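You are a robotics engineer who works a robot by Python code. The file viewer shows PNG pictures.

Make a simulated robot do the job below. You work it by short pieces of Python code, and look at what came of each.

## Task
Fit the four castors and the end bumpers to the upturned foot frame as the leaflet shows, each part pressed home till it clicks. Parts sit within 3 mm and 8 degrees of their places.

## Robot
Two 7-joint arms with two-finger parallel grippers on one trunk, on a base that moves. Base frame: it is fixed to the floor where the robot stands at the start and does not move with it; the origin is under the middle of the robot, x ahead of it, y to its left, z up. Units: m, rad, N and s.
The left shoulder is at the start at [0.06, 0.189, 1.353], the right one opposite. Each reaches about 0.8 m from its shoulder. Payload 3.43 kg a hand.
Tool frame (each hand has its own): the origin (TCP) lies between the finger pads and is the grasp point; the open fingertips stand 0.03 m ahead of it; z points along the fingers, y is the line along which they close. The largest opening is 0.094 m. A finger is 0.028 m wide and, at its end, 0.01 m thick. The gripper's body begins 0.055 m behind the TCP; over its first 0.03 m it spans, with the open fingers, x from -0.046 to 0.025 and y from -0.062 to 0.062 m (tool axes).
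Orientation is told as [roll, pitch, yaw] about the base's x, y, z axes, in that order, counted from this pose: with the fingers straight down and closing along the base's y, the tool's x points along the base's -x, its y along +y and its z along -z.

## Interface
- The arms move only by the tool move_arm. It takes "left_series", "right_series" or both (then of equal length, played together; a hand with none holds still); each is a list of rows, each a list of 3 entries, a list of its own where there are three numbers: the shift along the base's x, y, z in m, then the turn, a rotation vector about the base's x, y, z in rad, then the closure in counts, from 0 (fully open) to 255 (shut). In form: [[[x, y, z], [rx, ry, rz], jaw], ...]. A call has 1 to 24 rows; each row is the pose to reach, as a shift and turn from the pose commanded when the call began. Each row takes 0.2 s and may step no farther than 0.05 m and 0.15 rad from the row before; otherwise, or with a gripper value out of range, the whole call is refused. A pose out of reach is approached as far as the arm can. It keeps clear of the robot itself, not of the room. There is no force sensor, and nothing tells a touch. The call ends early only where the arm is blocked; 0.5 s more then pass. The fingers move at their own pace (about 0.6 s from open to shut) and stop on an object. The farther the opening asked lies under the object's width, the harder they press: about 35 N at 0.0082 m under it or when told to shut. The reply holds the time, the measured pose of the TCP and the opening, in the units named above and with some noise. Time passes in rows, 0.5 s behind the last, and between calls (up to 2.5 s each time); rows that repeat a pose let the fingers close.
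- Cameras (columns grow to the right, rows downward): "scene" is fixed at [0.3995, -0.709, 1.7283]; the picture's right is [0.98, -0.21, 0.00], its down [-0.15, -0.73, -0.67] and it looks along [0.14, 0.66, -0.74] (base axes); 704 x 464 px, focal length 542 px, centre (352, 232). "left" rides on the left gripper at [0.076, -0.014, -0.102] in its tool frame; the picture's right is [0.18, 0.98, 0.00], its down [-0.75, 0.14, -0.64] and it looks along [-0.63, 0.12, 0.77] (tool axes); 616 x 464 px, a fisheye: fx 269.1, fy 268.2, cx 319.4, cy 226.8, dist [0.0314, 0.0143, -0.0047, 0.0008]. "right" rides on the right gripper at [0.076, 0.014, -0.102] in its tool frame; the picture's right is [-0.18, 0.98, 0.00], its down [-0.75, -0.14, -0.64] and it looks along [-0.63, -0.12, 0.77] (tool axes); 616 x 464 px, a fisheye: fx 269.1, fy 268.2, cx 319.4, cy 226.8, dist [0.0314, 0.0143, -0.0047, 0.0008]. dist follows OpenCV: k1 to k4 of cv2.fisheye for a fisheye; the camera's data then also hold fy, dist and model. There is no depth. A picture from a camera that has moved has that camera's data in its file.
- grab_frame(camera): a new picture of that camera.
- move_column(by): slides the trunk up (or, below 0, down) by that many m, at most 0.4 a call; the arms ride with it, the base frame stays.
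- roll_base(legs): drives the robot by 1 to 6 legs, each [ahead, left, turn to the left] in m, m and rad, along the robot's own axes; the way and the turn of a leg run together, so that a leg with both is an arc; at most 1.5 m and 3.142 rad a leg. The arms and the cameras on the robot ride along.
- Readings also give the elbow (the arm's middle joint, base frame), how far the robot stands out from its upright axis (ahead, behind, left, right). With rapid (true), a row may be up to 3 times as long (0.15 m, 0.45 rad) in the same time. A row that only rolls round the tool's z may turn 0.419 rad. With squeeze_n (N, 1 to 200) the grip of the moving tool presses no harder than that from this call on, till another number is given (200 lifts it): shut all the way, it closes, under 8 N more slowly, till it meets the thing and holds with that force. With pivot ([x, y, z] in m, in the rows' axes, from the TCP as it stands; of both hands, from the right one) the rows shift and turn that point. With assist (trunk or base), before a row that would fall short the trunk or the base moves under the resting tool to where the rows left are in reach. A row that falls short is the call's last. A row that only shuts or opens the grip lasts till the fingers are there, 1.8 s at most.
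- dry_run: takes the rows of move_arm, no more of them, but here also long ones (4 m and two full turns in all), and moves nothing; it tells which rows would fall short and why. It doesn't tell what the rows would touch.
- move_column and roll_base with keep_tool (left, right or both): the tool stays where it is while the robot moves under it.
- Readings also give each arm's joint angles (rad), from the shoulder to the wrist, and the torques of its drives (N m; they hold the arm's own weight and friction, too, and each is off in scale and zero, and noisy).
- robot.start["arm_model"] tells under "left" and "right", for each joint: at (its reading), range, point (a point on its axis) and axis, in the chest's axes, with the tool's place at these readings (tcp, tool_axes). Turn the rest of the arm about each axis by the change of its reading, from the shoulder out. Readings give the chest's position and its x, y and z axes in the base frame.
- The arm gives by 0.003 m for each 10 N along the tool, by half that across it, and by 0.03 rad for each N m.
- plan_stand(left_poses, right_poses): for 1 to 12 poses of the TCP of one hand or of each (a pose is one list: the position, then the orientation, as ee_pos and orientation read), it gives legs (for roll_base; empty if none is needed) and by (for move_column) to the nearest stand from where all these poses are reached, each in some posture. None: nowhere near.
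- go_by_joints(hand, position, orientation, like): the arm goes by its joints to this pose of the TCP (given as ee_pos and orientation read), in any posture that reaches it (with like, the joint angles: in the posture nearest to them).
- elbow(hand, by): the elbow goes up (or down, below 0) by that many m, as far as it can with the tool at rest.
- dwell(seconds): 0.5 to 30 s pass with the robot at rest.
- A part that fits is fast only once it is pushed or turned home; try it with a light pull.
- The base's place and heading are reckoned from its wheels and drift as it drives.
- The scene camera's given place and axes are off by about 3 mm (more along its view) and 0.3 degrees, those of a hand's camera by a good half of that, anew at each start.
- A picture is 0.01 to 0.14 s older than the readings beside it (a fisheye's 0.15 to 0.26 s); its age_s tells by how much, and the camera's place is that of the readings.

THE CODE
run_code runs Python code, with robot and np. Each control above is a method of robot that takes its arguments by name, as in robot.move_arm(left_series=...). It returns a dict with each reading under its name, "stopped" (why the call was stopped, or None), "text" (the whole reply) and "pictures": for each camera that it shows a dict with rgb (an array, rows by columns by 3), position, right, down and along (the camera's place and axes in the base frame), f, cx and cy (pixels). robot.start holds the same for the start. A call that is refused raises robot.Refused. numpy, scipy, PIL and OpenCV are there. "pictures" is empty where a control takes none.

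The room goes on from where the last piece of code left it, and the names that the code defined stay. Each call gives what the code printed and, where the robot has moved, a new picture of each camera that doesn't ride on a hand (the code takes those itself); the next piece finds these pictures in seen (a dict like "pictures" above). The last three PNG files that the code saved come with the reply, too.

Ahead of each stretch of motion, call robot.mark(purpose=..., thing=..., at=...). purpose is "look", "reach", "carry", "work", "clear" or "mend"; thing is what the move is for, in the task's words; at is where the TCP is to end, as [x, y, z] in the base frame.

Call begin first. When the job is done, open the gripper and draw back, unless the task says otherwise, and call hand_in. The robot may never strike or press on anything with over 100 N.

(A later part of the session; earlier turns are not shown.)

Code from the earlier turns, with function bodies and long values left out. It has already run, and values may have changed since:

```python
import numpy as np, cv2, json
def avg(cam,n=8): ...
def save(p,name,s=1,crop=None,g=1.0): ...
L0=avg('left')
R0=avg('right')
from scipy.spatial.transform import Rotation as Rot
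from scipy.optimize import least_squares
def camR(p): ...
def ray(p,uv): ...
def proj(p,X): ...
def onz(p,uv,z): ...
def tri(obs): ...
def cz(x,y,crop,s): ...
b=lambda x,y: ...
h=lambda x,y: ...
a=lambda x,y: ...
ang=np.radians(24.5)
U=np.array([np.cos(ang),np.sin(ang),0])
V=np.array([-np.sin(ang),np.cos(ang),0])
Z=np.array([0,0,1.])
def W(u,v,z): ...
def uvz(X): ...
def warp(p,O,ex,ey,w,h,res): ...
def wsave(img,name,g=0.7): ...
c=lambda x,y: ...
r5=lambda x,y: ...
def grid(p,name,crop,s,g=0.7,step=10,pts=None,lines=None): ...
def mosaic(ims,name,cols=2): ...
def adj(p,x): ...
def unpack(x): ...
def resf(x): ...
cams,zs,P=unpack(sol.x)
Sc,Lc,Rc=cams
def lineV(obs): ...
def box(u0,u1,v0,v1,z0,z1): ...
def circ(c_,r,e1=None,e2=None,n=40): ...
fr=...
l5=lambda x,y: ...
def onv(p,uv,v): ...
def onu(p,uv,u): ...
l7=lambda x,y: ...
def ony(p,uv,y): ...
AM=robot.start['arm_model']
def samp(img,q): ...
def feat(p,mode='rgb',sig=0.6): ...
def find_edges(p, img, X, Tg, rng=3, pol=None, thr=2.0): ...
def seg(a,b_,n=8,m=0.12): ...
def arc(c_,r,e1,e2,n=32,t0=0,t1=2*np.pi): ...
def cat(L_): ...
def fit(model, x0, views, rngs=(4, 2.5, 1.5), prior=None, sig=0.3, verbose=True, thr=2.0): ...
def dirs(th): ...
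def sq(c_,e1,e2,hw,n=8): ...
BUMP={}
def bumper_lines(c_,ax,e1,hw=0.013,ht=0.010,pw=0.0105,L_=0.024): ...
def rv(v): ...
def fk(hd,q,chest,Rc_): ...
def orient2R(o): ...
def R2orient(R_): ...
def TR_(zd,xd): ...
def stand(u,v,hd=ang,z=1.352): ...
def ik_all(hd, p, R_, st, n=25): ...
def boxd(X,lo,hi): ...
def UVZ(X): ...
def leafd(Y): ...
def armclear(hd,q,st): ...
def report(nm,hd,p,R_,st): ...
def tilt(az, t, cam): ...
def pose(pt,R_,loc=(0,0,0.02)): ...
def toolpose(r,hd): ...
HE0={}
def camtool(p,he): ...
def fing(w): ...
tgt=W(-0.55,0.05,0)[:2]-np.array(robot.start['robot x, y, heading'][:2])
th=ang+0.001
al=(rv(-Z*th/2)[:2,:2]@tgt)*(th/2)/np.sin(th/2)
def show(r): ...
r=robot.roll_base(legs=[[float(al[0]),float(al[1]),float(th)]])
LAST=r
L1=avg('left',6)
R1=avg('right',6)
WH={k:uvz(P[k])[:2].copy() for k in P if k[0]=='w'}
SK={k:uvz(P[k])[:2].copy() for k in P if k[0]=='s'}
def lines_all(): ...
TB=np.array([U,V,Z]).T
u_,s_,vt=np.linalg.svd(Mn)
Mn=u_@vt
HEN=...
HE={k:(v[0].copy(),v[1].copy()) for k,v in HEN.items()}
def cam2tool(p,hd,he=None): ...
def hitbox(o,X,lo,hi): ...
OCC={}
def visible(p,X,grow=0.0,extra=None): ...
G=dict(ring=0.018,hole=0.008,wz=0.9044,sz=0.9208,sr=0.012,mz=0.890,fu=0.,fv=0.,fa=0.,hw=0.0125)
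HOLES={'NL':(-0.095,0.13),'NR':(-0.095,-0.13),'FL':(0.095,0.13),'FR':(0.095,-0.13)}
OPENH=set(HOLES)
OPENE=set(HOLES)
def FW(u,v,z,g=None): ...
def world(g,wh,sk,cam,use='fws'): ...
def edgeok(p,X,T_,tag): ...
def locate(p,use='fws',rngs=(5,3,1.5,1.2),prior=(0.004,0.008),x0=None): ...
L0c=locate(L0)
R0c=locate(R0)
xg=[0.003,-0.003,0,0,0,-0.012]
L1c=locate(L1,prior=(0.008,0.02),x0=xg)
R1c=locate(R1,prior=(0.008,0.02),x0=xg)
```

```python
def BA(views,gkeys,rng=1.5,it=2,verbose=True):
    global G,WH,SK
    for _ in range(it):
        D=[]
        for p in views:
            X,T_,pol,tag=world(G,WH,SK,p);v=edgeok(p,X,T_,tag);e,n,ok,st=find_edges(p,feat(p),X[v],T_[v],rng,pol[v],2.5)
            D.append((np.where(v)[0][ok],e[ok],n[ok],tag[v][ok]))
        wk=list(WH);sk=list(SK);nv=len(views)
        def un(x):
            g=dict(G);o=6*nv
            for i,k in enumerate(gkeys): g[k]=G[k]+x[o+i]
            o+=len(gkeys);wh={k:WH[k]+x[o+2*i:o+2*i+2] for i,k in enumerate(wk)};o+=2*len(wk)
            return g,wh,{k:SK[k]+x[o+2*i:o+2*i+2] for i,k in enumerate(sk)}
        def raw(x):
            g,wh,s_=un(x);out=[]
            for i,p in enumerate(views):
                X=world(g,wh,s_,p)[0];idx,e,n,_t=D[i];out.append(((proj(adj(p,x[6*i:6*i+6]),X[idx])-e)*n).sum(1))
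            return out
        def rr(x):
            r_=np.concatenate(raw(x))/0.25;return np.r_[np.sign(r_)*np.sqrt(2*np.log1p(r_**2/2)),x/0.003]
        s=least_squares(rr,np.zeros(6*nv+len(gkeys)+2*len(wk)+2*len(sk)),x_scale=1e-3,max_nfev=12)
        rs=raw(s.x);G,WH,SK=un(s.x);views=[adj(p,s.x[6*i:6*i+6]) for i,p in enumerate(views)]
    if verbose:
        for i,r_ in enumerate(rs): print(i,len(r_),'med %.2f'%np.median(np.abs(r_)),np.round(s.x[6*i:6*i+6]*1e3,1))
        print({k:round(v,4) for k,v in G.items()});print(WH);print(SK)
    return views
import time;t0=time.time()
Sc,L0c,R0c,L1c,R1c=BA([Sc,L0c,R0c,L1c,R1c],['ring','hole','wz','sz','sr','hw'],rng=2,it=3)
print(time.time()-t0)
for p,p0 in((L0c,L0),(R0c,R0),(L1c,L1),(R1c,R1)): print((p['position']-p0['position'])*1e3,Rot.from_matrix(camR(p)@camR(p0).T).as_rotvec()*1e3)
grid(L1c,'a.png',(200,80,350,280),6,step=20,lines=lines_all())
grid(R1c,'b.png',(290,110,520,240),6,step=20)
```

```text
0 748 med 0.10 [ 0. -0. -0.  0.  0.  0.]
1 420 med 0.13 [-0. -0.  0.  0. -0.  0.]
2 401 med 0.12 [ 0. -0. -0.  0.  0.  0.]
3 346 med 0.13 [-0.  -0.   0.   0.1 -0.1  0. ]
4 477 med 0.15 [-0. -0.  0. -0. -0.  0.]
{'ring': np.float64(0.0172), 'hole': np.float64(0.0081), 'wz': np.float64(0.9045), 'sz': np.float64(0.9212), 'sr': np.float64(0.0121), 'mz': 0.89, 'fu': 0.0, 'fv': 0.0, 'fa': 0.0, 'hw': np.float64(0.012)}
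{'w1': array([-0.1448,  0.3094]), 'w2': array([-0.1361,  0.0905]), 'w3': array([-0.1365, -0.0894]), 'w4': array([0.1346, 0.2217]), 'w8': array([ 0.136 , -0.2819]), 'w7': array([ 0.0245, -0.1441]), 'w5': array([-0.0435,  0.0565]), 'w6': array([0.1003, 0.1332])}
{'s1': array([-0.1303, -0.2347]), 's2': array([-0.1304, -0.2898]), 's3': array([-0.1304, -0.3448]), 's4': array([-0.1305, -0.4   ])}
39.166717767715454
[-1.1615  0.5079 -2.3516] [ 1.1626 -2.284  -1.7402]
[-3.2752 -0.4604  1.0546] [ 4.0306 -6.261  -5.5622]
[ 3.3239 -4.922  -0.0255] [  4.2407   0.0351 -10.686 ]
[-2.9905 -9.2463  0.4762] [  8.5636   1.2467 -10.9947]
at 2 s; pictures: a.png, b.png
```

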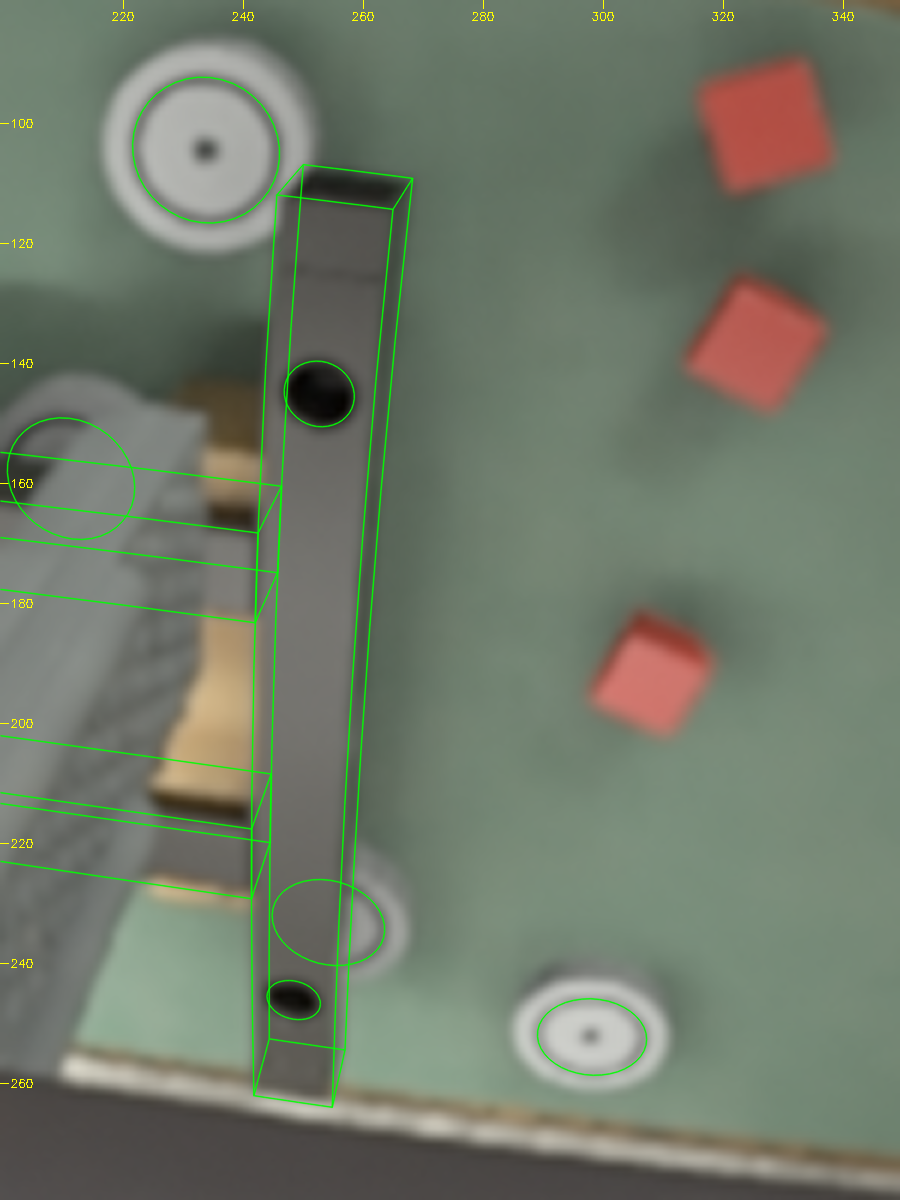

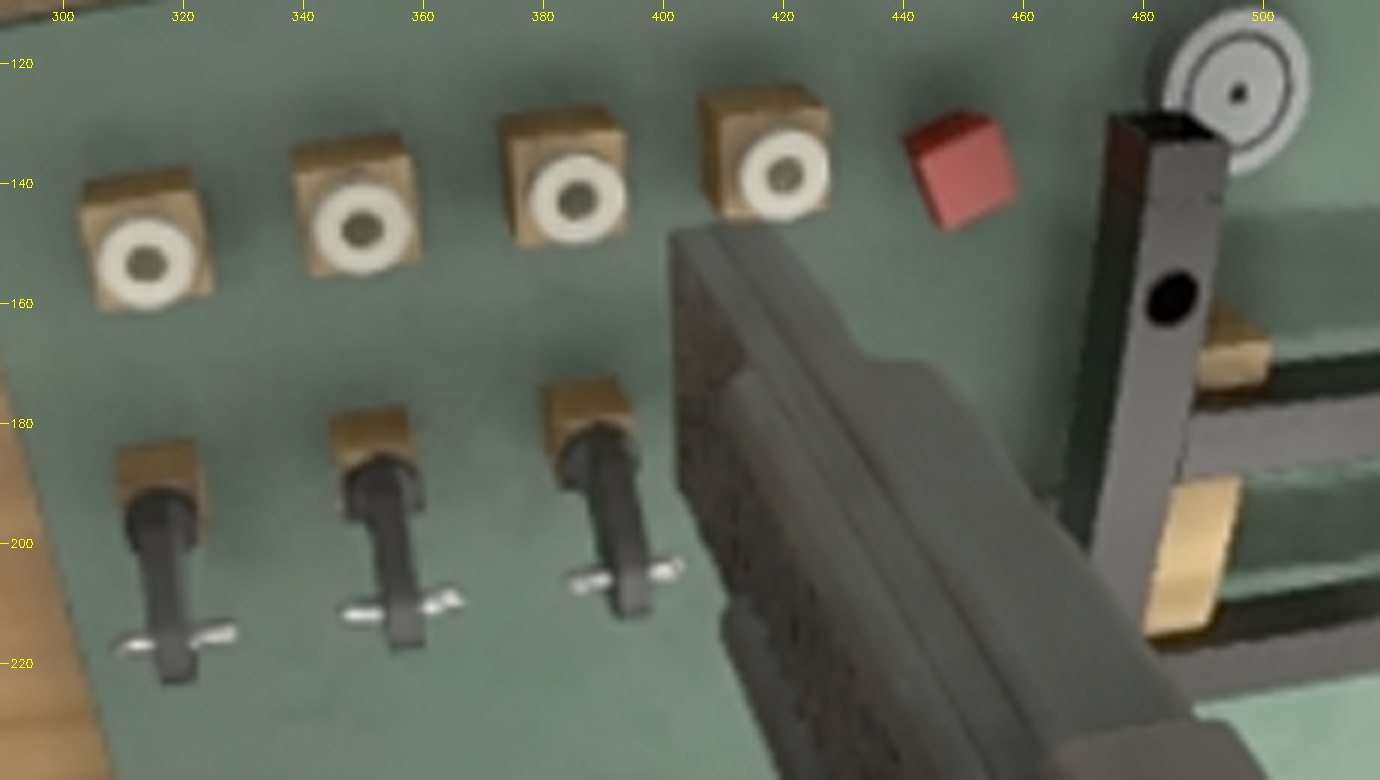

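```python
def fingedges(w,dl,th):
    Ls=[]
    for s in(1,-1):
        y=s*(w/2+dl);y2=s*(w/2+dl+th)
        Ls+=[seg([0.014,y,0.03],[-0.014,y,0.03],14,0.12),seg([0.014,y,0.03],[0.014,y2,0.03],6,0.25),seg([-0.014,y,0.028],[-0.014,y,0.012],8,0.1),seg([0.014,y2,0.026],[0.014,y2,0.012],8,0.1)]
    return cat(Ls)
def hex_(hd,x): return (HEN[hd][0]+x[:3],rv(x[3:6])@HEN[hd][1])
FV=[(L0,'left'),(L1,'left'),(R0,'right'),(R1,'right')]
def tc(p,hd,x): return camtool(p,hex_(hd,x))
x=np.zeros(14);x[12]=0.001;x[13]=0.008
x[1]=0.0015
for rg in(5,3,2,1.5):
    E=[find_edges(tc(p,hd,x[:6] if hd=='left' else x[6:12]),feat(p),*fingedges(p['w'],x[12],x[13]),rg,None,3) for p,hd in FV]
    def raw(x): return [(((proj(tc(p,hd,x[:6] if hd=='left' else x[6:12]),fingedges(p['w'],x[12],x[13])[0])-e[0])*e[1]).sum(1))[e[2]] for (p,hd),e in zip(FV,E)]
    def rr(x):
        r_=np.concatenate(raw(x))/0.6;return np.r_[np.sign(r_)*np.sqrt(2*np.log1p(r_**2/2))*0.4,x[:12]/np.tile([0.0018]*3+[0.004]*3,2),(x[12]-0.001)/0.002,(x[13]-0.009)/0.002]
    s=least_squares(rr,x,x_scale=1e-3);x=s.x
print(x*1e3,[np.round(np.median(np.abs(k)),2) for k in raw(x)],np.sqrt(np.diag(np.linalg.inv(s.jac.T@s.jac)))*1e3)
HX={'left':x[:6].copy(),'right':x[6:12].copy()};DL,TH=x[12:]
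def fing(w):
    Ls=[]
    for s in(1,-1):
        y=s*(w/2+DL);y2=s*(w/2+DL+TH)
        Ls+=[np.linspace([0.014,y,0.005],[0.014,y,0.03],8),np.linspace([-0.014,y,0.005],[-0.014,y,0.03],8),np.array([[0.014,y,0.03],[-0.014,y,0.03],[-0.014,y2,0.03],[0.014,y2,0.03],[0.014,y,0.03]]),np.array([[0.014,y2,0.03],[0.014,y2,0.01]])]
    return Ls
mosaic([grid(tc(L0,'left',HX['left']),None,(180,135,250,230),7,g=0.5,lines=fing(0.094)),grid(tc(L1,'left',HX['left']),None,(380,160,450,255),7,g=0.5,lines=fing(0.094)),grid(tc(R0,'right',HX['right']),None,(195,160,265,255),7,g=0.5,lines=fing(0.094)),grid(tc(R1,'right',HX['right']),None,(390,130,460,225),7,g=0.5,lines=fing(0.094))],'a.png',4)
```

```text
[-0.0819  0.6941  1.4912 -0.4123  0.4606 -0.2918  1.1113  0.3654 -2.0774 -1.949  -0.0886  3.0043  1.1633  9.3226] [np.float64(0.22), np.float64(0.12), np.float64(0.16), np.float64(0.16)] [0.68   0.6188 0.9676 3.4133 3.7885 2.6725 0.697  0.6286 0.9991 3.4039 3.7801 2.6606 0.3163 0.2231]
at 2 s; pictures: a.png
```

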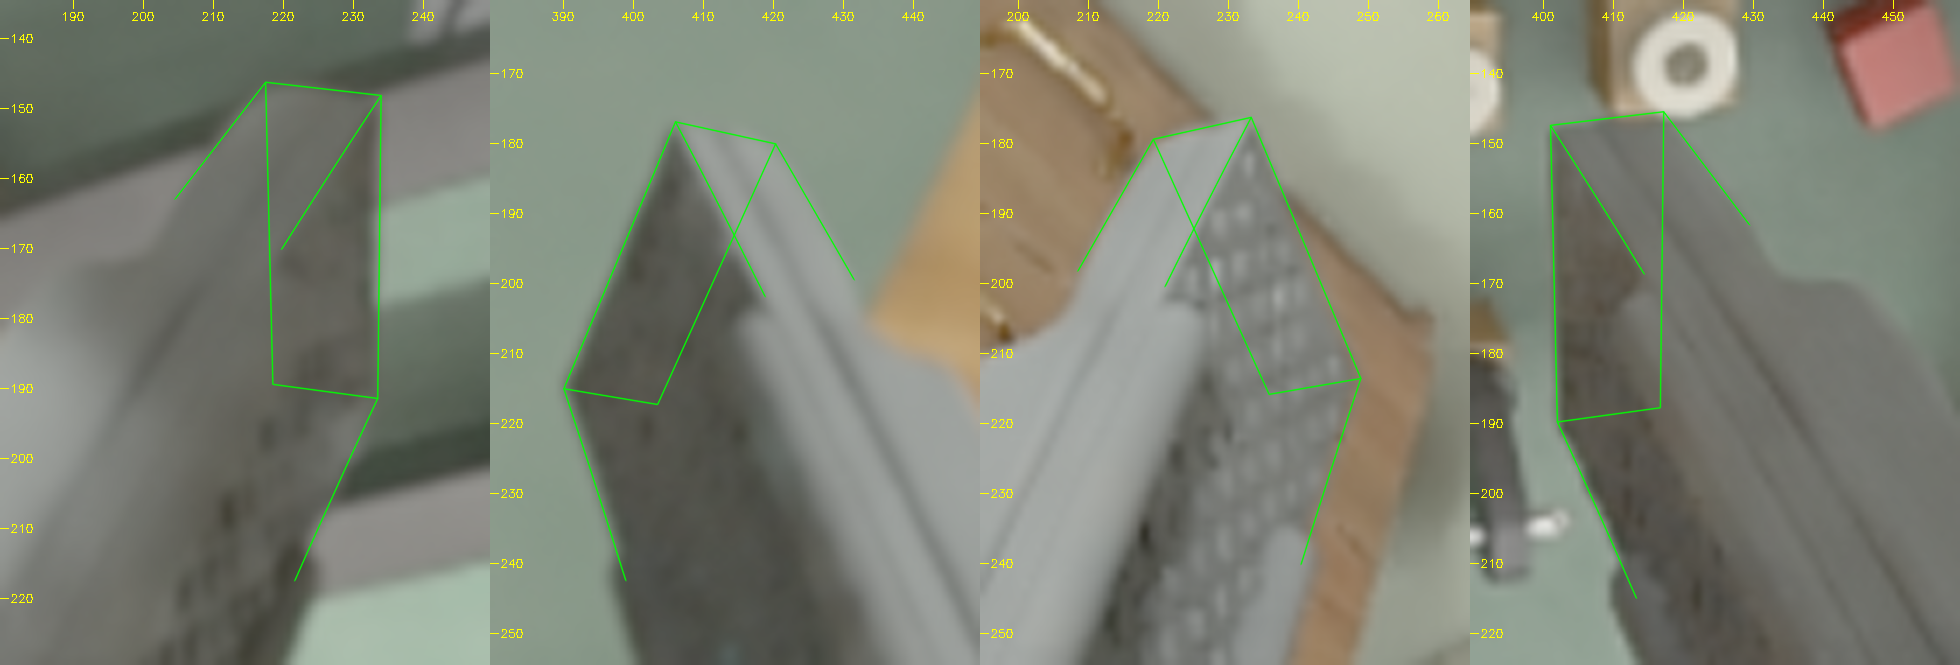

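```python
from scipy.spatial.transform import Slerp
from scipy.interpolate import PchipInterpolator
for hd in HE: HE[hd]=hex_(hd,HX[hd])
G['hw']=0.012
for sv in(1,-1):
    OCC['t%d'%sv]=([-0.14,sv*0.13-0.012,0.921],[0.14,sv*0.13+0.012,0.945]);OCC['x%d'%sv]=([sv*0.045-0.012,-0.118,0.921],[sv*0.045+0.012,0.118,0.945])
def mkfr():
    Ls=[]
    for k in('t1','t-1','x1','x-1'):
        lo,hi=OCC[k];Ls+=[np.array([FW(*y) for y in UVZ(l)]) for l in box(lo[0],hi[0],lo[1],hi[1],lo[2],hi[2])]
    return Ls+[circ(FW(*HOLES[k],0.945),0.008) for k in OPENH]
def lines_all(): return mkfr()+[circ(W(*WH[k],G['wz']),G['ring']) for k in WH]+[circ(W(*SK[k],G['sz']),G['sr']) for k in SK]
CMD={'left':cam2tool(L1c,'left'),'right':cam2tool(R1c,'right')};JAW={'left':0,'right':0}
DRY=-0.007   # true heading minus reckoned heading
def DRm(): return rv(Z*DRY)
DRT=np.mean([CMD[hd][0]-DRm()@np.array(LAST[hd+'_ee_pos']) for hd in CMD],0)
def rd(hd,r=None):
    t,R_=toolpose(r or LAST,hd);return DRm()@t+DRT,DRm()@R_
def stn(r=None):
    r=r or LAST;M=np.array(r['chest axes']).T;u_,s_,vt=np.linalg.svd(M);return DRm()@np.array(r['chest position'])+DRT,DRm()@u_@vt
def rvec(R_): return Rot.from_matrix(R_).as_rotvec()
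for hd in CMD: print(hd,uvz(CMD[hd][0]),(CMD[hd][0]-rd(hd)[0])@TB*1e3,rvec(CMD[hd][1]@rd(hd)[1].T)@TB*1e3)
def jw(w): return float(np.clip(255*(1-w/0.094),0,255))
def dense(start,wps,blend=0.04,piv=(0,0,0.025)):
    # start/wps: (pos,R[,jaw]); returns dense smooth list
    piv=np.array(piv);K=[start]+list(wps);js=[K[0][2]]
    for k in K[1:]: js.append(k[2] if len(k)>2 and k[2] is not None else js[-1])
    Pn=np.array([k[0]+k[1]@piv for k in K]);Rs=Rot.from_matrix([k[1] for k in K])
    d=[max(np.linalg.norm(Pn[i+1]-Pn[i]),0.3*(Rs[i+1]*Rs[i].inv()).magnitude(),1e-4) for i in range(len(K)-1)]
    s=np.r_[0,np.cumsum(d)];n=400;t=np.linspace(0,s[-1],n)
    Pp=np.stack([np.interp(t,s,Pn[:,i]) for i in range(3)],1);Q=Slerp(s,Rs)(np.clip(t,0,s[-1])).as_quat()
    for i in range(1,n):
        if Q[i]@Q[i-1]<0: Q[i]*=-1
    J=np.interp(t,s,js);A=np.c_[Pp,Q];B=A.copy();hw=int(blend/2/(s[-1]/n))
    for i in range(n):
        k=min(hw,i,n-1-i);B[i]=A[i-k:i+k+1].mean(0)
    Rm=Rot.from_quat(B[:,3:]).as_matrix()
    return B[:,:3]-Rm@piv,Rm,J
def timed(Pp,Rm,J,vmax=0.04,wmax=0.14,vend=0.006,acc=0.014,n=None):
    dp=np.linalg.norm(np.diff(Pp,axis=0),axis=1);dr=(Rot.from_matrix(Rm[1:])*Rot.from_matrix(Rm[:-1]).inv()).magnitude()
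    ds=np.maximum(np.maximum(dp,dr*vmax/wmax),1e-9);s=np.r_[0,np.cumsum(ds)];sm=(s[1:]+s[:-1])/2
    v=np.minimum(vmax,np.minimum(np.sqrt(vend**2+2*acc*(s[-1]-sm)),np.sqrt(vend**2+3*acc*sm)))
    T_=np.r_[0,np.cumsum(ds/v)];n=n or max(1,int(np.ceil(T_[-1])));tt=np.arange(1,n+1)/n*T_[-1];ix=np.interp(tt,T_,np.arange(len(s)))
    Rs=Slerp(np.arange(len(s)),Rot.from_matrix(Rm))(np.clip(ix,0,len(s)-1)).as_matrix()
    return [(np.array([np.interp(i,np.arange(len(s)),Pp[:,k]) for k in range(3)]),Rs[j],float(np.interp(i,np.arange(len(s)),J))) for j,i in enumerate(ix)]
def plan(hd,wps,blend=0.04,start=None,piv=(0,0,0.025),**kw): return timed(*dense(start or (*CMD[hd],JAW[hd]),wps,blend,piv),**kw)
def torows(hd,ps):
    p0,R0_=CMD[hd];D=DRm().T
    return [[(D@(p-p0)).tolist(),(D@rvec(R_@R0_.T)).tolist(),float(j)] for p,R_,j in ps]
def simq(hd,ps,q=None,st=None):
    st=st or stn();q=np.array(LAST[hd+'_joint angles']) if q is None else np.array(q);rg=np.array(AM[hd]['range']);out=[]
    prev=fk(hd,q,*st)[:2]
    for p,R_,j in ps:
        for a_ in np.linspace(0.2,1,5):
            pt=prev[0]+a_*(p-prev[0]);Rt=rv(a_*rvec(R_@prev[1].T))@prev[1]
            for _ in range(2):
                t,Rq,Pn,Ax=fk(hd,q,*st);Jc=np.r_[np.cross(Ax,t-Pn).T,0.3*Ax.T];e=np.r_[pt-t,0.3*rvec(Rt@Rq.T)]
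                Ji=Jc.T@np.linalg.inv(Jc@Jc.T+1e-4*np.eye(6));g=0.02/(q-rg[:,0]+0.05)**2-0.02/(rg[:,1]-q+0.05)**2
                q=np.clip(q+Ji@e+(np.eye(7)-np.linalg.pinv(Jc)@Jc)@np.clip(g,-1,1)*0.1,rg[:,0],rg[:,1])
        t,Rq,_,_=fk(hd,q,*st);out.append((q.copy(),np.linalg.norm(t-p),np.linalg.norm(rvec(R_@Rq.T))));prev=(p,R_)
    return out
def handpts(w):
    Ls=[]
    def bx(lo,hi,st=0.007):
        g=[np.linspace(lo[i],hi[i],max(2,int((hi[i]-lo[i])/st)+1)) for i in range(3)];M=np.stack(np.meshgrid(*g,indexing='ij'),-1)
        m=np.ones(M.shape[:3],bool);m[1:-1,1:-1,1:-1]=False;return M[m]
    for s in(1,-1):
        for z0,z1,th in((0.007,0.03,0.0112),(-0.055,0.007,0.019)):
            ys=sorted([s*(w/2+0.001),s*(w/2+th)]);Ls.append(bx([-0.014,ys[0],z0],[0.014,ys[1],z1],0.005))
    F=np.concatenate(Ls)
    B=np.r_[bx([-0.026,-0.055,-0.11],[0.026,0.055,-0.055]),bx([-0.046,-0.035,-0.10],[-0.026,0.035,-0.055]),bx([-0.035,-0.035,-0.2],[0.035,0.035,-0.11],0.015)]
    Cm=np.r_[bx([0.068,-0.034,-0.125],[0.106,0.034,-0.085],0.01),bx([0.03,-0.03,-0.14],[0.07,0.03,-0.108],0.015)]
    return F,B,Cm
OBS={}  # name: ('box',lo,hi) or ('cyl',centre uvz, axis idx, r, half len)
def obstacles():
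    O={k:('box',*v) for k,v in OCC.items()};O['mat']=('box',[-0.198,-0.6,0.85],[0.45,0.6,0.8905]);O['shelf']=('box',[0.155,-1,1.27],[0.5,1,1.36])
    for k in WH: O[k]=('cyl',[*WH[k],0.8975],2,0.025,0.007)
    for k in BUMP: O[k]=('cyl',[*BUMP[k][:2],0.902],2,0.0165,0.012)
    for i in range(4): O['sh%d'%i]=('box',[-0.1455,-0.25-0.055*i,0.89],[-0.1155,-0.22-0.055*i,0.909])
    for k in SK: O[k]=('cyl',[*SK[k],0.91],2,0.012,0.0115)
    O.update(OBS);return O
def sdist(Y,o):
    if o[0]=='box': return boxd(Y,o[1],o[2])
    d=Y-np.array(o[1]);ax=np.abs(d[:,o[2]])-o[4];r_=np.linalg.norm(np.delete(d,o[2],1),axis=1)-o[3]
    return np.hypot(np.maximum(ax,0),np.maximum(r_,0))+np.minimum(np.maximum(ax,r_),0)
def clear(ps,lim=0.012,skip=(),wmin=None,held=None):
    O=obstacles();res={}
    for i,(p,R_,j) in enumerate(ps):
        w=max(0.094*(1-j/255),wmin or 0)
        for nm,Xs in zip(('fing','body','cam','held'),handpts(w)+((held,) if held is not None else ())):
            Y=UVZ(Xs@R_.T+p)
            for k,o in list(O.items())+[('leaf',None)]:
                if k in skip: continue
                d=(leafd(Y) if o is None else sdist(Y,o)).min()
                if d<lim and d<res.get((nm,k),(1,))[0]: res[(nm,k)]=(round(float(d)*1e3,1)/1e3,i)
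    return {'%s-%s'%k:(round(v[0]*1e3,1),v[1]) for k,v in res.items()}
def check(hd,ps,all_=False,**kw):
    o=simq(hd,ps);st=stn();cl={}
    for q,e,er in o:
        for k,v in armclear(hd,q,st).items(): cl[k]=min(cl.get(k,1),round(float(v),3))
    if all_:
        for q,e,er in o: print('   ',np.round(q,2),round(e,4),round(er,3))
    print(hd,'rows',len(ps),'q_end',np.round(o[-1][0],2),'maxerr %.4f %.3f'%(max(k[1] for k in o),max(k[2] for k in o)),{k:v for k,v in cl.items() if v<0.07},clear(ps,**kw))
    st_=max(1,int(np.ceil(len(ps)/24)));sub=ps[::-1][::st_][::-1]
    try: print('  dry:',robot.dry_run(**{hd+'_series':torows(hd,sub)})['text'])
    except robot.Refused as e: print('  dry refused',e)
def run(left=None,right=None,**kw):
    global LAST
    S_={k:list(v) for k,v in(('left',left),('right',right)) if v}
    n=max(len(v) for v in S_.values())
    for v in S_.values(): v+=[v[-1]]*(n-len(v))
    k=int(np.ceil(n/24));sz=int(np.ceil(n/k))
    for i in range(0,n,sz):
        r=robot.move_arm(**{hd+'_series':torows(hd,v[i:i+sz]) for hd,v in S_.items()},**kw);LAST=r
        for hd,v in S_.items(): e=v[i:i+sz][-1];CMD[hd]=(e[0].copy(),e[1].copy());JAW[hd]=e[2]
        extra=[l for l in r['text'].split('\n') if not l.split(':')[0] in robot.start]
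        if r['stopped'] or extra: print('!!',r['stopped'],extra)
        if r['stopped']: break
    for hd in S_:
        t,R_=rd(hd);print(hd,'t=%.1f'%r['clock'],'uvz',uvz(t),'read-cmd mm',np.round((t-CMD[hd][0])@TB*1e3,1),'mrad',np.round(rvec(R_@CMD[hd][1].T)@TB*1e3),'w',r[hd+'_gripper_width'],'q',np.round(r[hd+'_joint angles'],2),'chest z',r['chest position'][2])
    return r
def corner_pose(pt,R_,sx): return pose(pt,R_,(sx*0.014,0,0.03))
def up(ps_,d): return (ps_[0]+np.asarray(d),ps_[1])
x=BUMP['b1'];az=np.degrees(x[3])+180
gp=corner_pose(W(x[0],x[1],0.9065)-0.0023*dirs(np.radians(az))[0],tilt(az,32,1),-1)
report('pick','left',*gp,stn())
ps=plan('left',[(*up(gp,Z*0.05),jw(0.04))]);check('left',ps,True)
print(clear([(*gp,jw(0.04))]))
```

```text
left [-0.169   0.2048  1.1762] [1.0815 0.4056 0.9855] [ 3.4834 -1.3478 -3.6756]
right [-0.2193 -0.3772  1.1942] [-1.0815 -0.4056 -0.9855] [ 4.5898 -1.0012 -1.9648]
pick left 
     ph 157..162 best 162 mg 0.11 q=[0.08 1.41 0.04 1.38 0.28 0.85 0.16] 
     ph 162..162 best 162 mg 0.00 q=[ 0.08  1.41  0.04  1.38 -2.86 -0.85 -2.98] 
    [-0.09  0.35  0.39  1.95  0.02  0.49  0.1 ] 0.0 0.0
    [-0.06  0.48  0.4   1.86  0.09  0.54  0.09] 0.0 0.0
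    [-0.02  0.63  0.4   1.75  0.15  0.61  0.1 ] 0.0 0.0
    [0.01 0.79 0.38 1.62 0.2  0.69 0.11] 0.0 0.0
    [0.04 0.96 0.34 1.5  0.24 0.78 0.14] 0.0 0.0
    [0.07 1.1  0.28 1.42 0.26 0.85 0.16] 0.0 0.0
    [0.08 1.18 0.21 1.41 0.27 0.88 0.17] 0.0 0.0
left rows 7 q_end [0.08 1.18 0.21 1.41 0.27 0.88 0.17] maxerr 0.0000 0.000 {} {}
  dry: every row is in reach
{'fing-b1': (4.5, 0)}
at 2 s; pictures: scene
```

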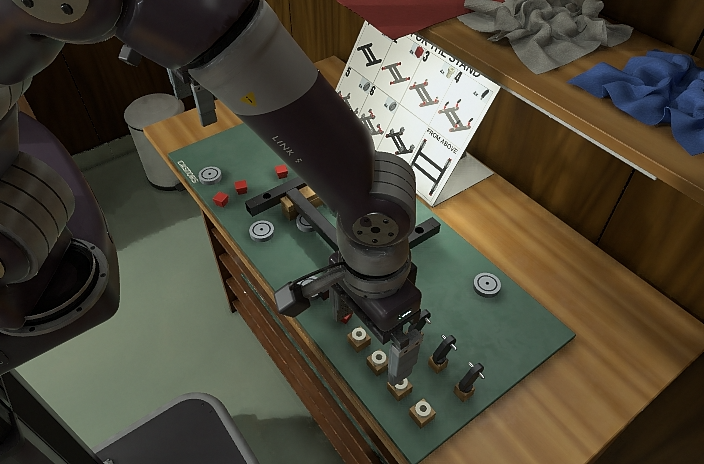

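```python
CAL=[]
def see(hd,use='fws',n=6,held=None,update=True,prior=(0.003,0.008),rngs=(6,3,1.5,1.2)):
    p=avg(hd,n);p['hd']=hd;p['w']=LAST[hd+'_gripper_width'];p['raw']=(p['position'].copy(),camR(p))
    if held: p['held']=held
    tr,Rr=cam2tool(p,hd,HEN);t,R_=CMD[hd]
    p['position']=t+R_@HE[hd][0];p['right'],p['down'],p['along']=(R_@HE[hd][1]).T
    q=locate(p,use,rngs,prior);tv,Rv=cam2tool(q,hd);pv=np.array([0,0,0.025])
    ta,Ra=rd(hd);tb,Rb=DRm()@tr+DRT,DRm()@Rr;tm=(ta+tb)/2;Rm=rv(rvec(Ra@Rb.T)/2)@Rb
    print('  seen-cmd mm',np.round((tv+Rv@pv-t-R_@pv)@TB*1e3,2),'mrad',np.round(rvec(Rv@R_.T)@TB*1e3),'| seen-read',np.round((tv-tm)@TB*1e3,1),np.round(rvec(Rv@Rm.T)@TB*1e3))
    CAL.append(dict(hd=hd,cam=(q['position'].copy(),camR(q)),read=toolpose(LAST,hd),raw=(tr,Rr),stand=STAND,q=LAST[hd+'_joint angles'],pic=q))
    q['tool']=(tv,Rv)
    if update: CMD[hd]=(tv,Rv)
    return q
STAND=1
ps=plan('left',[(*up(gp,Z*0.04),jw(0.04))])
robot.mark(purpose='reach',thing='end bumper',at=gp[0].tolist())
run(left=ps)
L2=see('left')
grid(L2,'a.png',(0,0,616,330),2.5,step=20,lines=lines_all())
```

```text
!! None ["left joints allow a turn about the tool's z of: [3.142, -2.793]"]
left t=4.4 uvz [-0.1596  0.2185  0.9781] read-cmd mm [-1.6 -1.6 -1.3] mrad [-0.  0.  7.] w 0.04 q [0.08 1.15 0.33 1.31 0.28 0.88 0.17] chest z 1.3522
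  locate n 107 med 0.16 x [-0.5  1.2 -1.7  4.2  2.  -1.1] sd [0.16 0.21 0.26 1.09 1.05 0.86]
  seen-cmd mm [ 0.09  2.   -1.68] mrad [ 5.  0. -1.] | seen-read [ 1.3  4.2 -0.1] [ 5. -0. -8.]
at 4 s; pictures: scene, a.png
```

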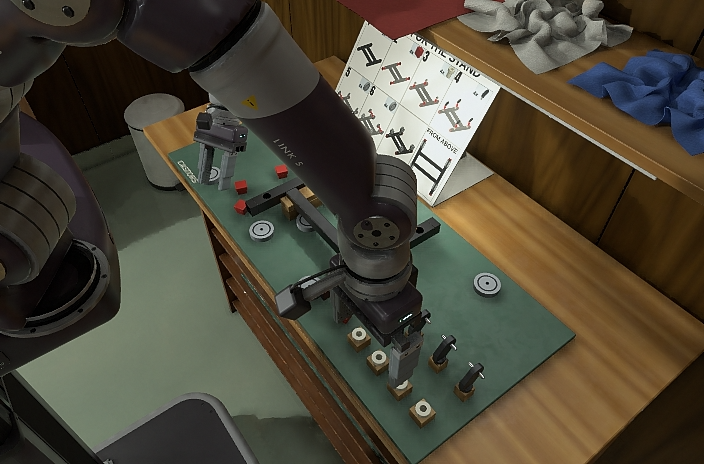

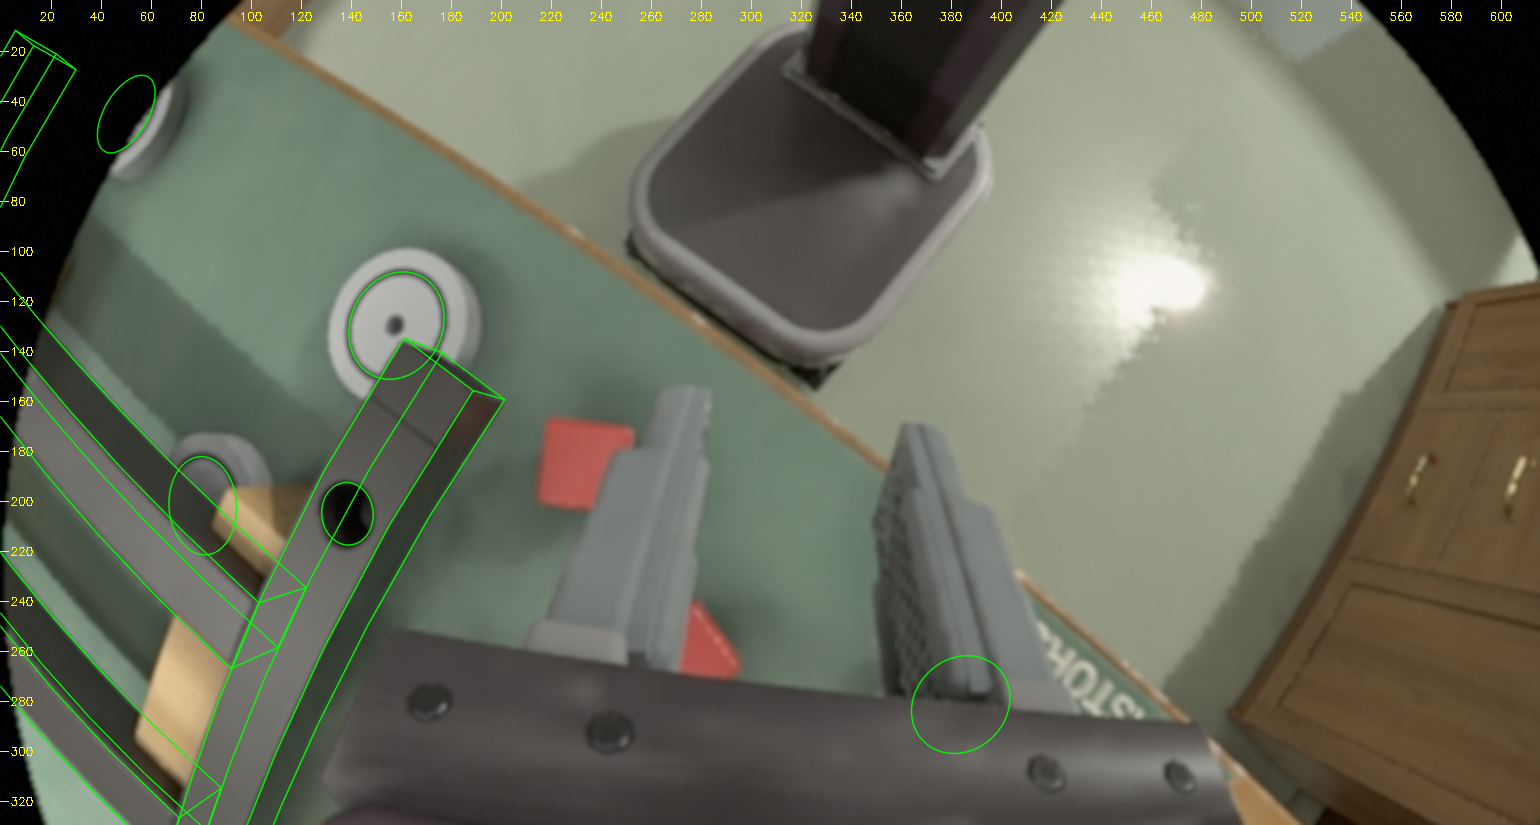

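```python
def scene(n=8):
    p=avg('scene',n)
    for k in('position','right','down','along'): p[k]=Sc[k]
    return p
S2=scene()
BL_=sum([bumper_lines(W(*BUMP[k][:3]),-Z,dirs(BUMP[k][3])[0],0.0125) for k in BUMP],[])
mosaic([grid(Sc,None,(170,100,310,240),6),grid(S2,None,(170,100,310,240),6)],'a.png')
grid(L2,'b.png',(150,110,420,300),5,step=20,lines=BL_)
print(LAST['text'])
```

```text
clock: 4.4
left_ee_pos: [0.2934, 0.1809, 0.9782]
left_orientation: [0.0, 0.559, 0.933]
left_gripper_width: 0.04
left_joint angles: [0.084, 1.154, 0.333, 1.312, 0.276, 0.88, 0.171]
left_joint torques: [-0.54, -15.48, -8.24, -2.25, -0.02, 0.68, 0.05]
left_elbow: [0.2491, 0.2066, 1.3995]
right_ee_pos: [0.4891, -0.3863, 1.1935]
right_orientation: [0.002, 0.002, 0.44]
right_gripper_width: 0.0939
right_joint angles: [0.719, 0.211, 0.559, 1.738, 0.0, 0.634, -0.721]
right_joint torques: [-0.5, -7.1, -5.37, -3.25, -0.03, 0.15, -0.02]
right_elbow: [0.3078, -0.3358, 1.5977]
left joints allow a turn about the tool's z of: [3.142, -2.793]
trunk travel left (down, up): [-0.925, 0.065]
robot x, y, heading: [0.0092, -0.1443, 0.433]
stands out: [0.548, 0.255, 0.275, 0.486]
chest position: [0.0138, -0.1423, 1.3522]
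chest axes: [[0.9045, 0.4264, -0.0017], [-0.4264, 0.9045, 0.0005], [0.0018, 0.0002, 1.0]]
at 4 s; pictures: a.png, b.png
```

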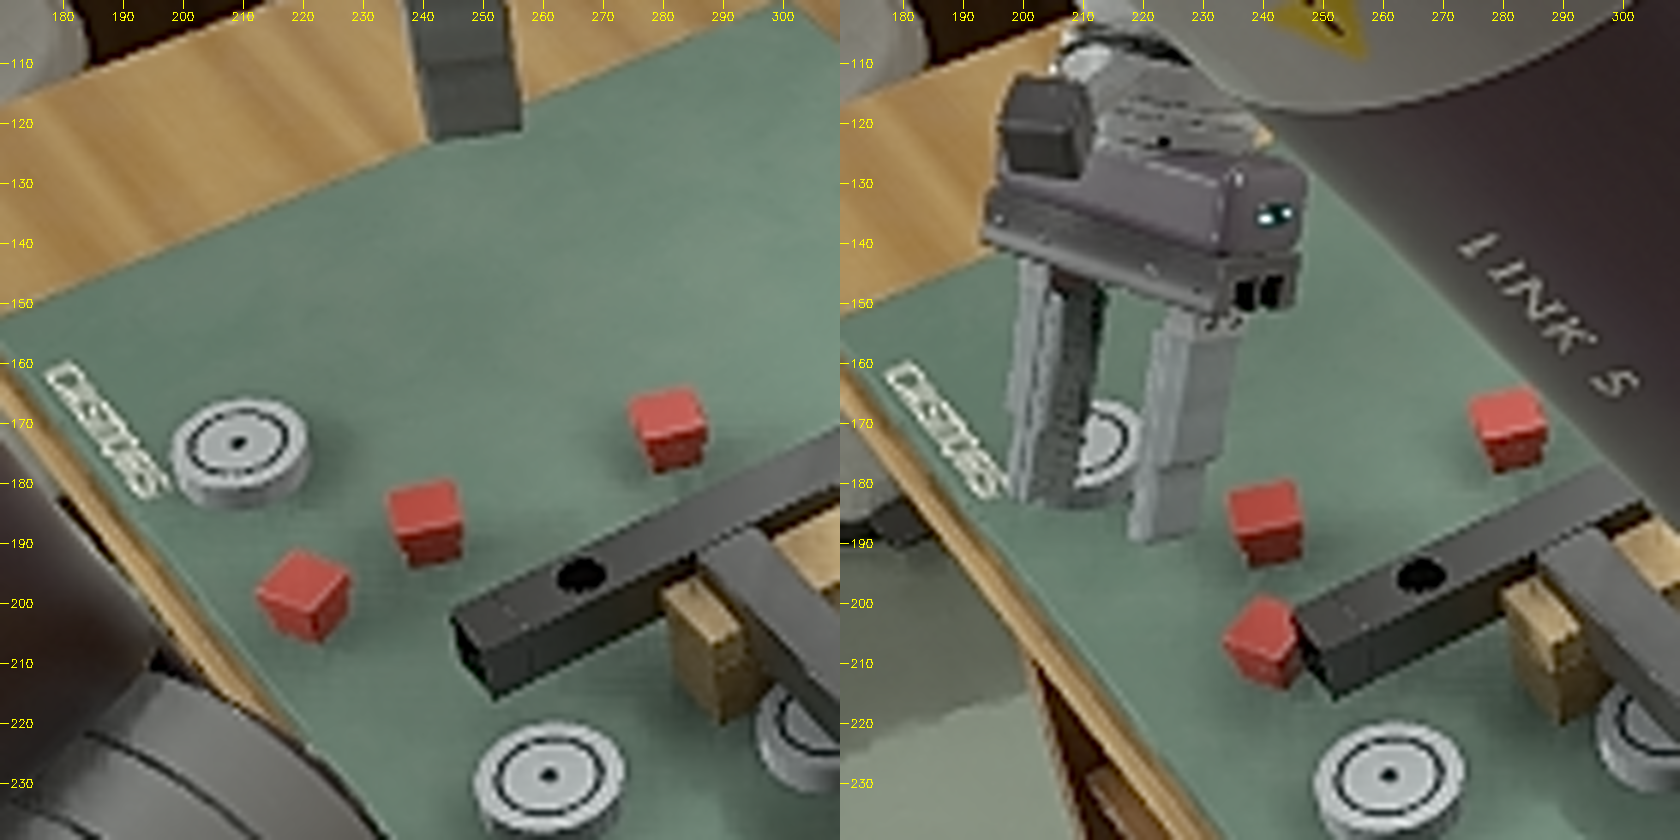

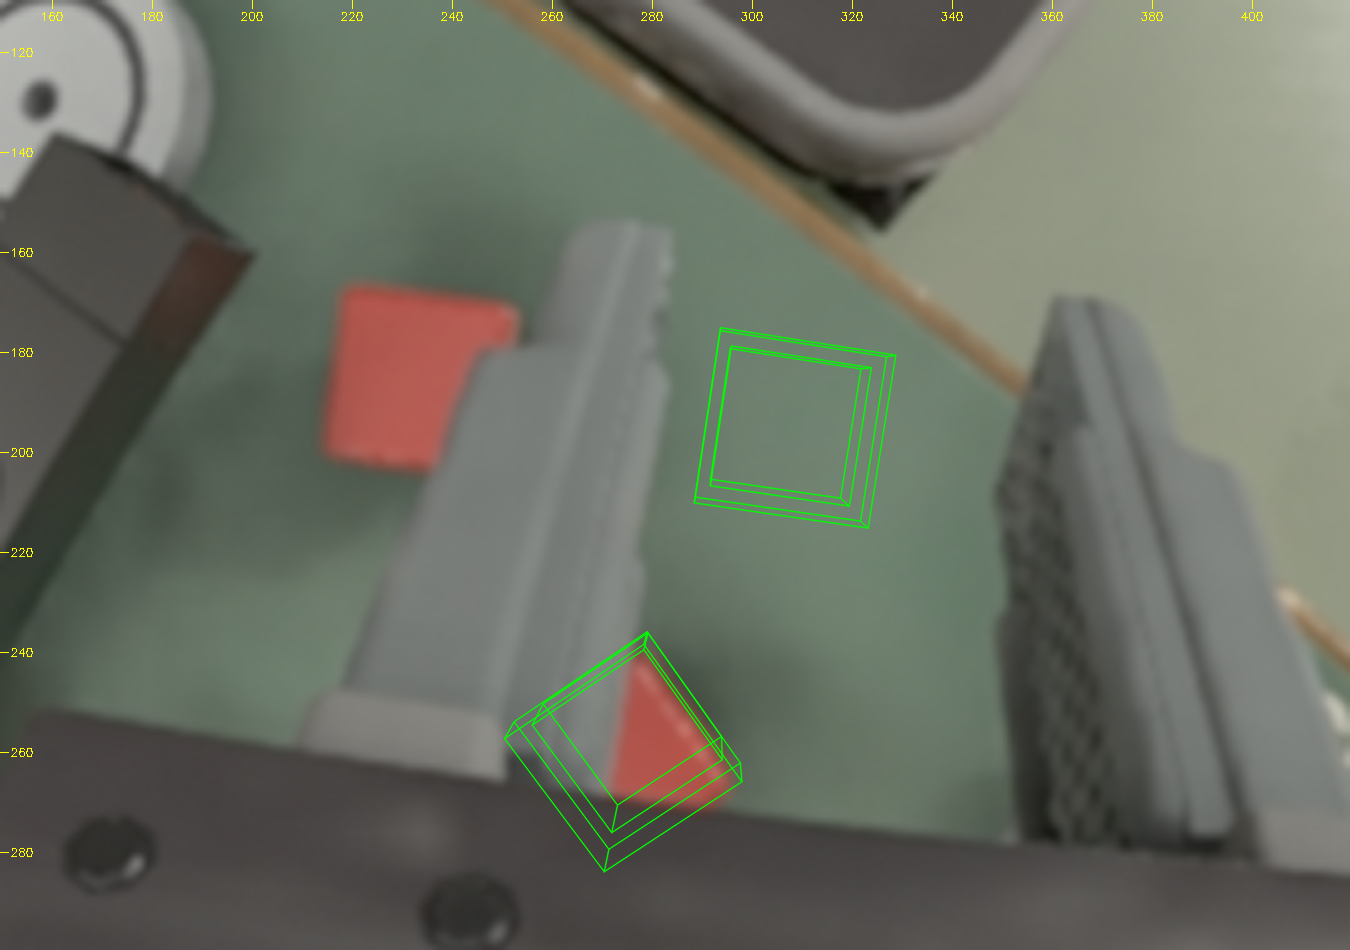

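```python
def fit_bumper_up(x0,views,prior=(0.004,0.004,0.001,0.3,0.0006),rngs=(4,2.5,1.5),ht=0.008):
    def mdl(x,i,chk=True):
        p=views[i];e1,e2=dirs(x[3]);c_=W(*x[:3]);Ls=[];e0=dirs(x0[3])
        for n_,t_,n0 in((e1,e2,e0[0]),(e2,-e1,e0[1]),(-e1,-e2,-e0[0]),(-e2,e1,-e0[1])):
            facing=(p['position']-W(*x0[:3])-n0*0.0125)@n0>0.0
            if facing and (p['position']-W(*x0[:3])-n0*0.0125)@n0>0.1*np.linalg.norm(p['position']-W(*x0[:3])): continue
            m=c_+n_*x[4]-Z*0.0005;Ls.append(seg(m-t_*x[4],m+t_*x[4],12,0.15))
        X,T_=cat(Ls);return X[vis[i]] if chk else X,T_[vis[i]] if chk else T_
    vis=[visible(p,mdl(np.array(x0),i,False)[0],0.001) for i,p in enumerate(views)]
    return fit(mdl,x0,[(p,feat(p,'red')) for p in views],rngs,prior=list(prior),thr=5)
X,e=tri([(L2,(233.5,185.5)),(S2,(241.5,203.7))]);print(uvz(X),e)
x=fit_bumper_up([*uvz(X)[:2],0.9134,np.radians(27),0.0125],[L2,S2]);print(x[:3],np.degrees(x[3]),x[4]*2);BUMP['b1']=x
BL_=sum([bumper_lines(W(*BUMP[k][:3]),-Z,dirs(BUMP[k][3])[0],0.0125,0.008,0.0095,0.022) for k in BUMP],[])
mosaic([grid(L2,None,(190,140,280,230),8,step=20,lines=BL_),grid(S2,None,(225,175,270,220),16,lines=BL_)],'a.png')
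for k in range(4):
  for cam,sx in((1,-1),(-1,1)):
    az=np.degrees(x[3])+90*k
    g_=corner_pose(W(x[0],x[1],0.9065)-0.0023*dirs(np.radians(az))[0],tilt(az,32,cam),sx)
    print(round(az),cam,clear([(*g_,jw(0.034))],0.015,skip=('b1',)));report('pick','left',*g_,stn())
```

```text
[-0.1372  0.1701  0.9138] [[-0.7, 0.6], [-0.3, 0.1]]
  n 32 / 32 med|r| 0.09 sd*1e3 [ 0.25  0.3   0.76 14.5   0.37]
[-0.1375  0.1697  0.9138] 28.190765206115678 0.02495583505695601
28 1 {'fing-t1': (-8.5, 0)}
pick left 
     ph 170..195 best 180 mg 0.40 q=[-0.44  0.74  1.18  1.22 -2.22  0.56  0.  ] 
     ph 170..195 best 195 mg 0.17 q=[-0.44  1.3   0.12  1.98  0.67 -0.74 -2.83] 
28 -1 {'fing-t1': (-8.5, 0)}
pick left 
     ph 170..195 best 195 mg 0.17 q=[-0.44  1.3   0.12  1.98 -2.47  0.74 -2.83] 
     ph 170..195 best 190 mg 0.91 q=[-0.44  1.03  0.62  1.66  0.74 -0.68  0.22] 
118 1 {'fing-t1': (1.3, 0), 'fing-b2': (12.9, 0)}
pick left 
     ph 155..160 best 160 mg 0.11 q=[-0.39  1.37  0.17  1.25 -0.47  0.85 -0.29] 
     ph 137..160 best 157 mg 0.17 q=[-0.39  1.25  0.43  1.07  2.69 -0.89  2.82] 
118 -1 {'fing-t1': (1.3, 0), 'fing-b2': (12.9, 0), 'cam-x-1': (10.3, 0)}
pick left 
     ph 155..160 best 160 mg 0.11 q=[-0.39  1.37  0.17  1.25 -0.47  0.85  2.85] 
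     ph 137..160 best 160 mg 0.19 q=[-0.39  1.37  0.17  1.25  2.67 -0.85 -0.29] 
208 1 {'fing-t1': (-6.1, 0)}
pick left 
     ph 155..157 best 157 mg 0.04 q=[-0.02  1.5  -0.06  1.31  0.33  0.92  0.24] 
     ph 140..157 best 157 mg 0.05 q=[-0.02  1.5  -0.06  1.31 -2.81 -0.92 -2.91] 
208 -1 {'fing-t1': (-6.1, 0)}
pick left 
     ph 155..157 best 157 mg 0.04 q=[-0.02  1.5  -0.06  1.31  0.33  0.92 -2.91] 
     ph 140..157 best 157 mg 0.05 q=[-0.02  1.5  -0.06  1.31 -2.81 -0.92  0.24] 
298 1 {'fing-t1': (3.2, 0)}
pick left 
     ph 165..190 best 175 mg 0.43 q=[0.12 0.75 1.18 1.12 1.8  0.53 0.16] 
     ph 165..190 best 170 mg 0.19 q=[ 0.12  0.66  1.4   0.91 -1.49 -0.52 -2.81] 
298 -1 {'fing-t1': (3.2, 0)}
pick left 
     ph 165..190 best 170 mg 0.19 q=[ 0.12  0.66  1.4   0.91  1.65  0.52 -2.81] 
     ph 165..190 best 185 mg 0.99 q=[ 0.12  1.03  0.62  1.57 -1.08 -0.6  -0.15]
at 4 s; pictures: a.png
```

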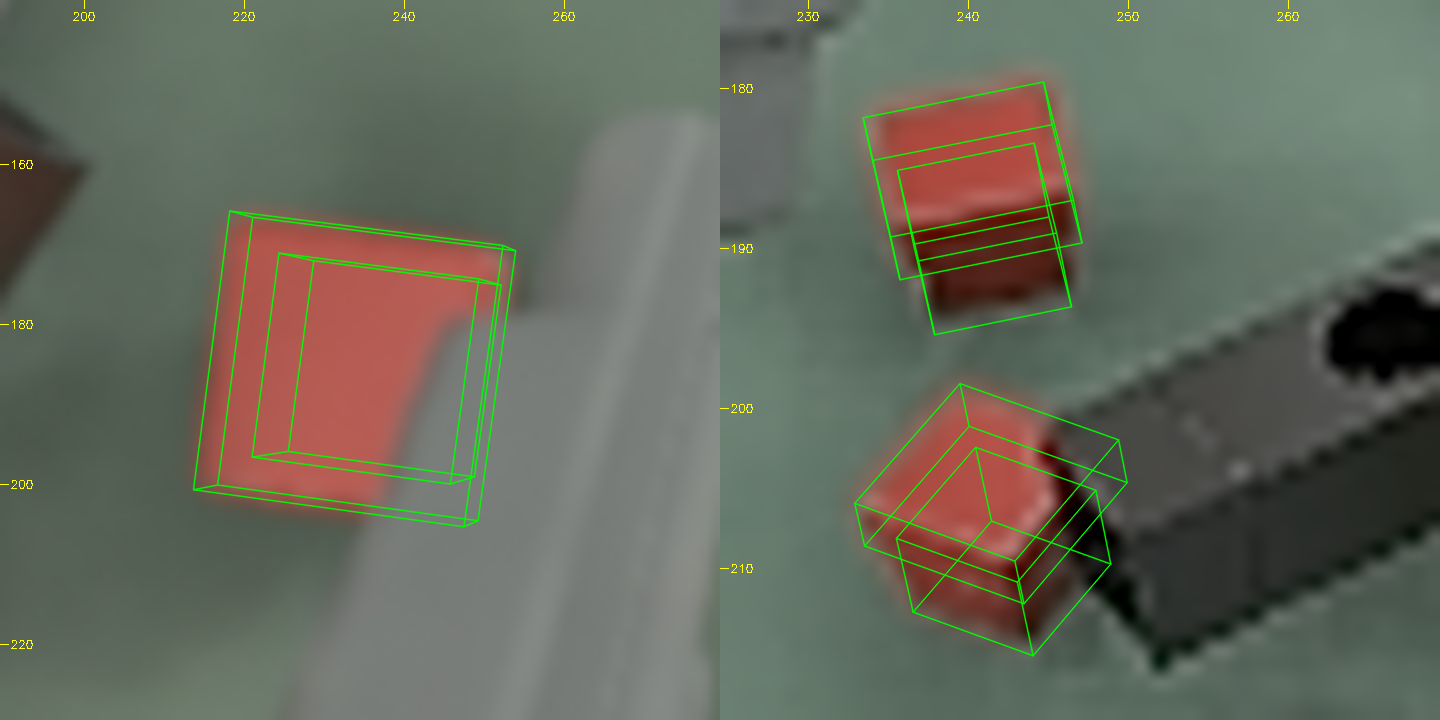

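```python
x=BUMP['b1'];az=np.degrees(x[3])+270
gp=corner_pose(W(x[0],x[1],0.9067)-0.0045*dirs(np.radians(az))[0],tilt(az,32,1),-1)
print(clear([(*gp,jw(0.034))],0.015,skip=('b1',)))
hv=up(gp,-gp[1][:,2]*0.032)
mid=(0.5*(CMD['left'][0]+hv[0])+Z*0.008,rv(0.5*rvec(hv[1]@CMD['left'][1].T))@CMD['left'][1])
ps=plan('left',[mid,(*hv,jw(0.034))],blend=0.3);check('left',ps,True)
```

```text
{'fing-t1': (4.8, 0), 'fing-b2': (14.7, 0)}
    [0.1  1.19 0.26 1.36 0.3  0.86 0.19] 0.0 0.0
    [0.12 1.19 0.23 1.42 0.38 0.83 0.22] 0.0 0.0
    [0.14 1.18 0.23 1.46 0.47 0.79 0.24] 0.0 0.0
    [0.16 1.16 0.25 1.49 0.58 0.75 0.25] 0.0 0.0
    [0.18 1.14 0.27 1.53 0.7  0.7  0.25] 0.0 0.0
    [0.2  1.11 0.31 1.56 0.83 0.66 0.24] 0.0 0.0
    [0.21 1.07 0.36 1.58 0.99 0.62 0.2 ] 0.0 0.0
    [0.22 1.04 0.42 1.6  1.16 0.58 0.14] 0.0 0.0
    [0.22 1.   0.49 1.61 1.36 0.56 0.08] 0.0 0.0
    [0.21 0.95 0.58 1.61 1.56 0.56 0.01] 0.0 0.0
    [ 0.2   0.91  0.66  1.6   1.76  0.56 -0.05] 0.0 0.0
    [ 0.19  0.88  0.72  1.59  1.9   0.57 -0.09] 0.0 0.0
    [ 0.18  0.86  0.76  1.58  1.96  0.58 -0.1 ] 0.0 0.0
left rows 13 q_end [ 0.18  0.86  0.76  1.58  1.96  0.58 -0.1 ] maxerr 0.0000 0.000 {} {}
  dry: every row is in reach
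at 4 s; pictures: scene
```

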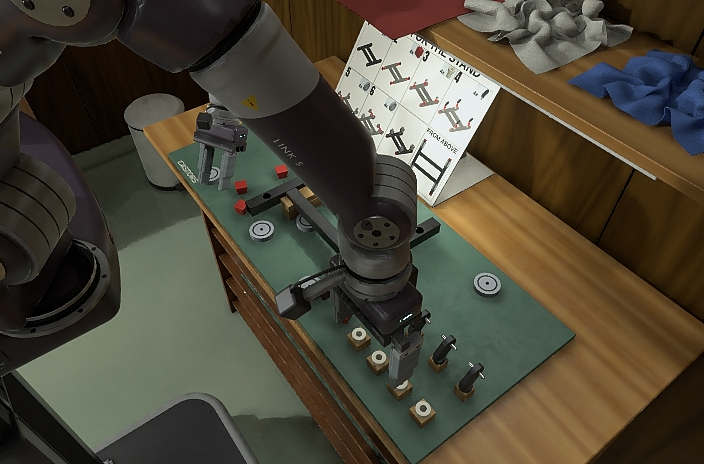

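```python
robot.mark(purpose='reach',thing='end bumper',at=gp[0].tolist())
run(left=ps)
L3=see('left')
BL_=sum([bumper_lines(W(*BUMP[k][:3]),-Z,dirs(BUMP[k][3])[0],0.0125,0.008,0.0095,0.022) for k in BUMP],[])
grid(L3,'a.png',(0,0,616,330),2.5,step=20,lines=lines_all()+BL_)
```

```text
!! None ["left joints allow a turn about the tool's z of: [3.491, -3.316]"]
left t=7.5 uvz [-0.154   0.1892  0.9689] read-cmd mm [-4.5 -3.   2.2] mrad [-1. -6.  9.] w 0.0347 q [ 0.18  0.77  0.92  1.48  1.94  0.57 -0.06] chest z 1.3522
  locate n 98 med 0.10 x [-2.1 -1.9 -1.2  2.6  0.9 -0.2] sd [0.24 0.17 0.2  1.05 1.27 0.55]
  seen-cmd mm [-2.66 -0.5  -1.23] mrad [ 3. -0. -0.] | seen-read [ 1.4  2.9 -3.8] [ 4.  6. -8.]
at 7 s; pictures: scene, a.png
```

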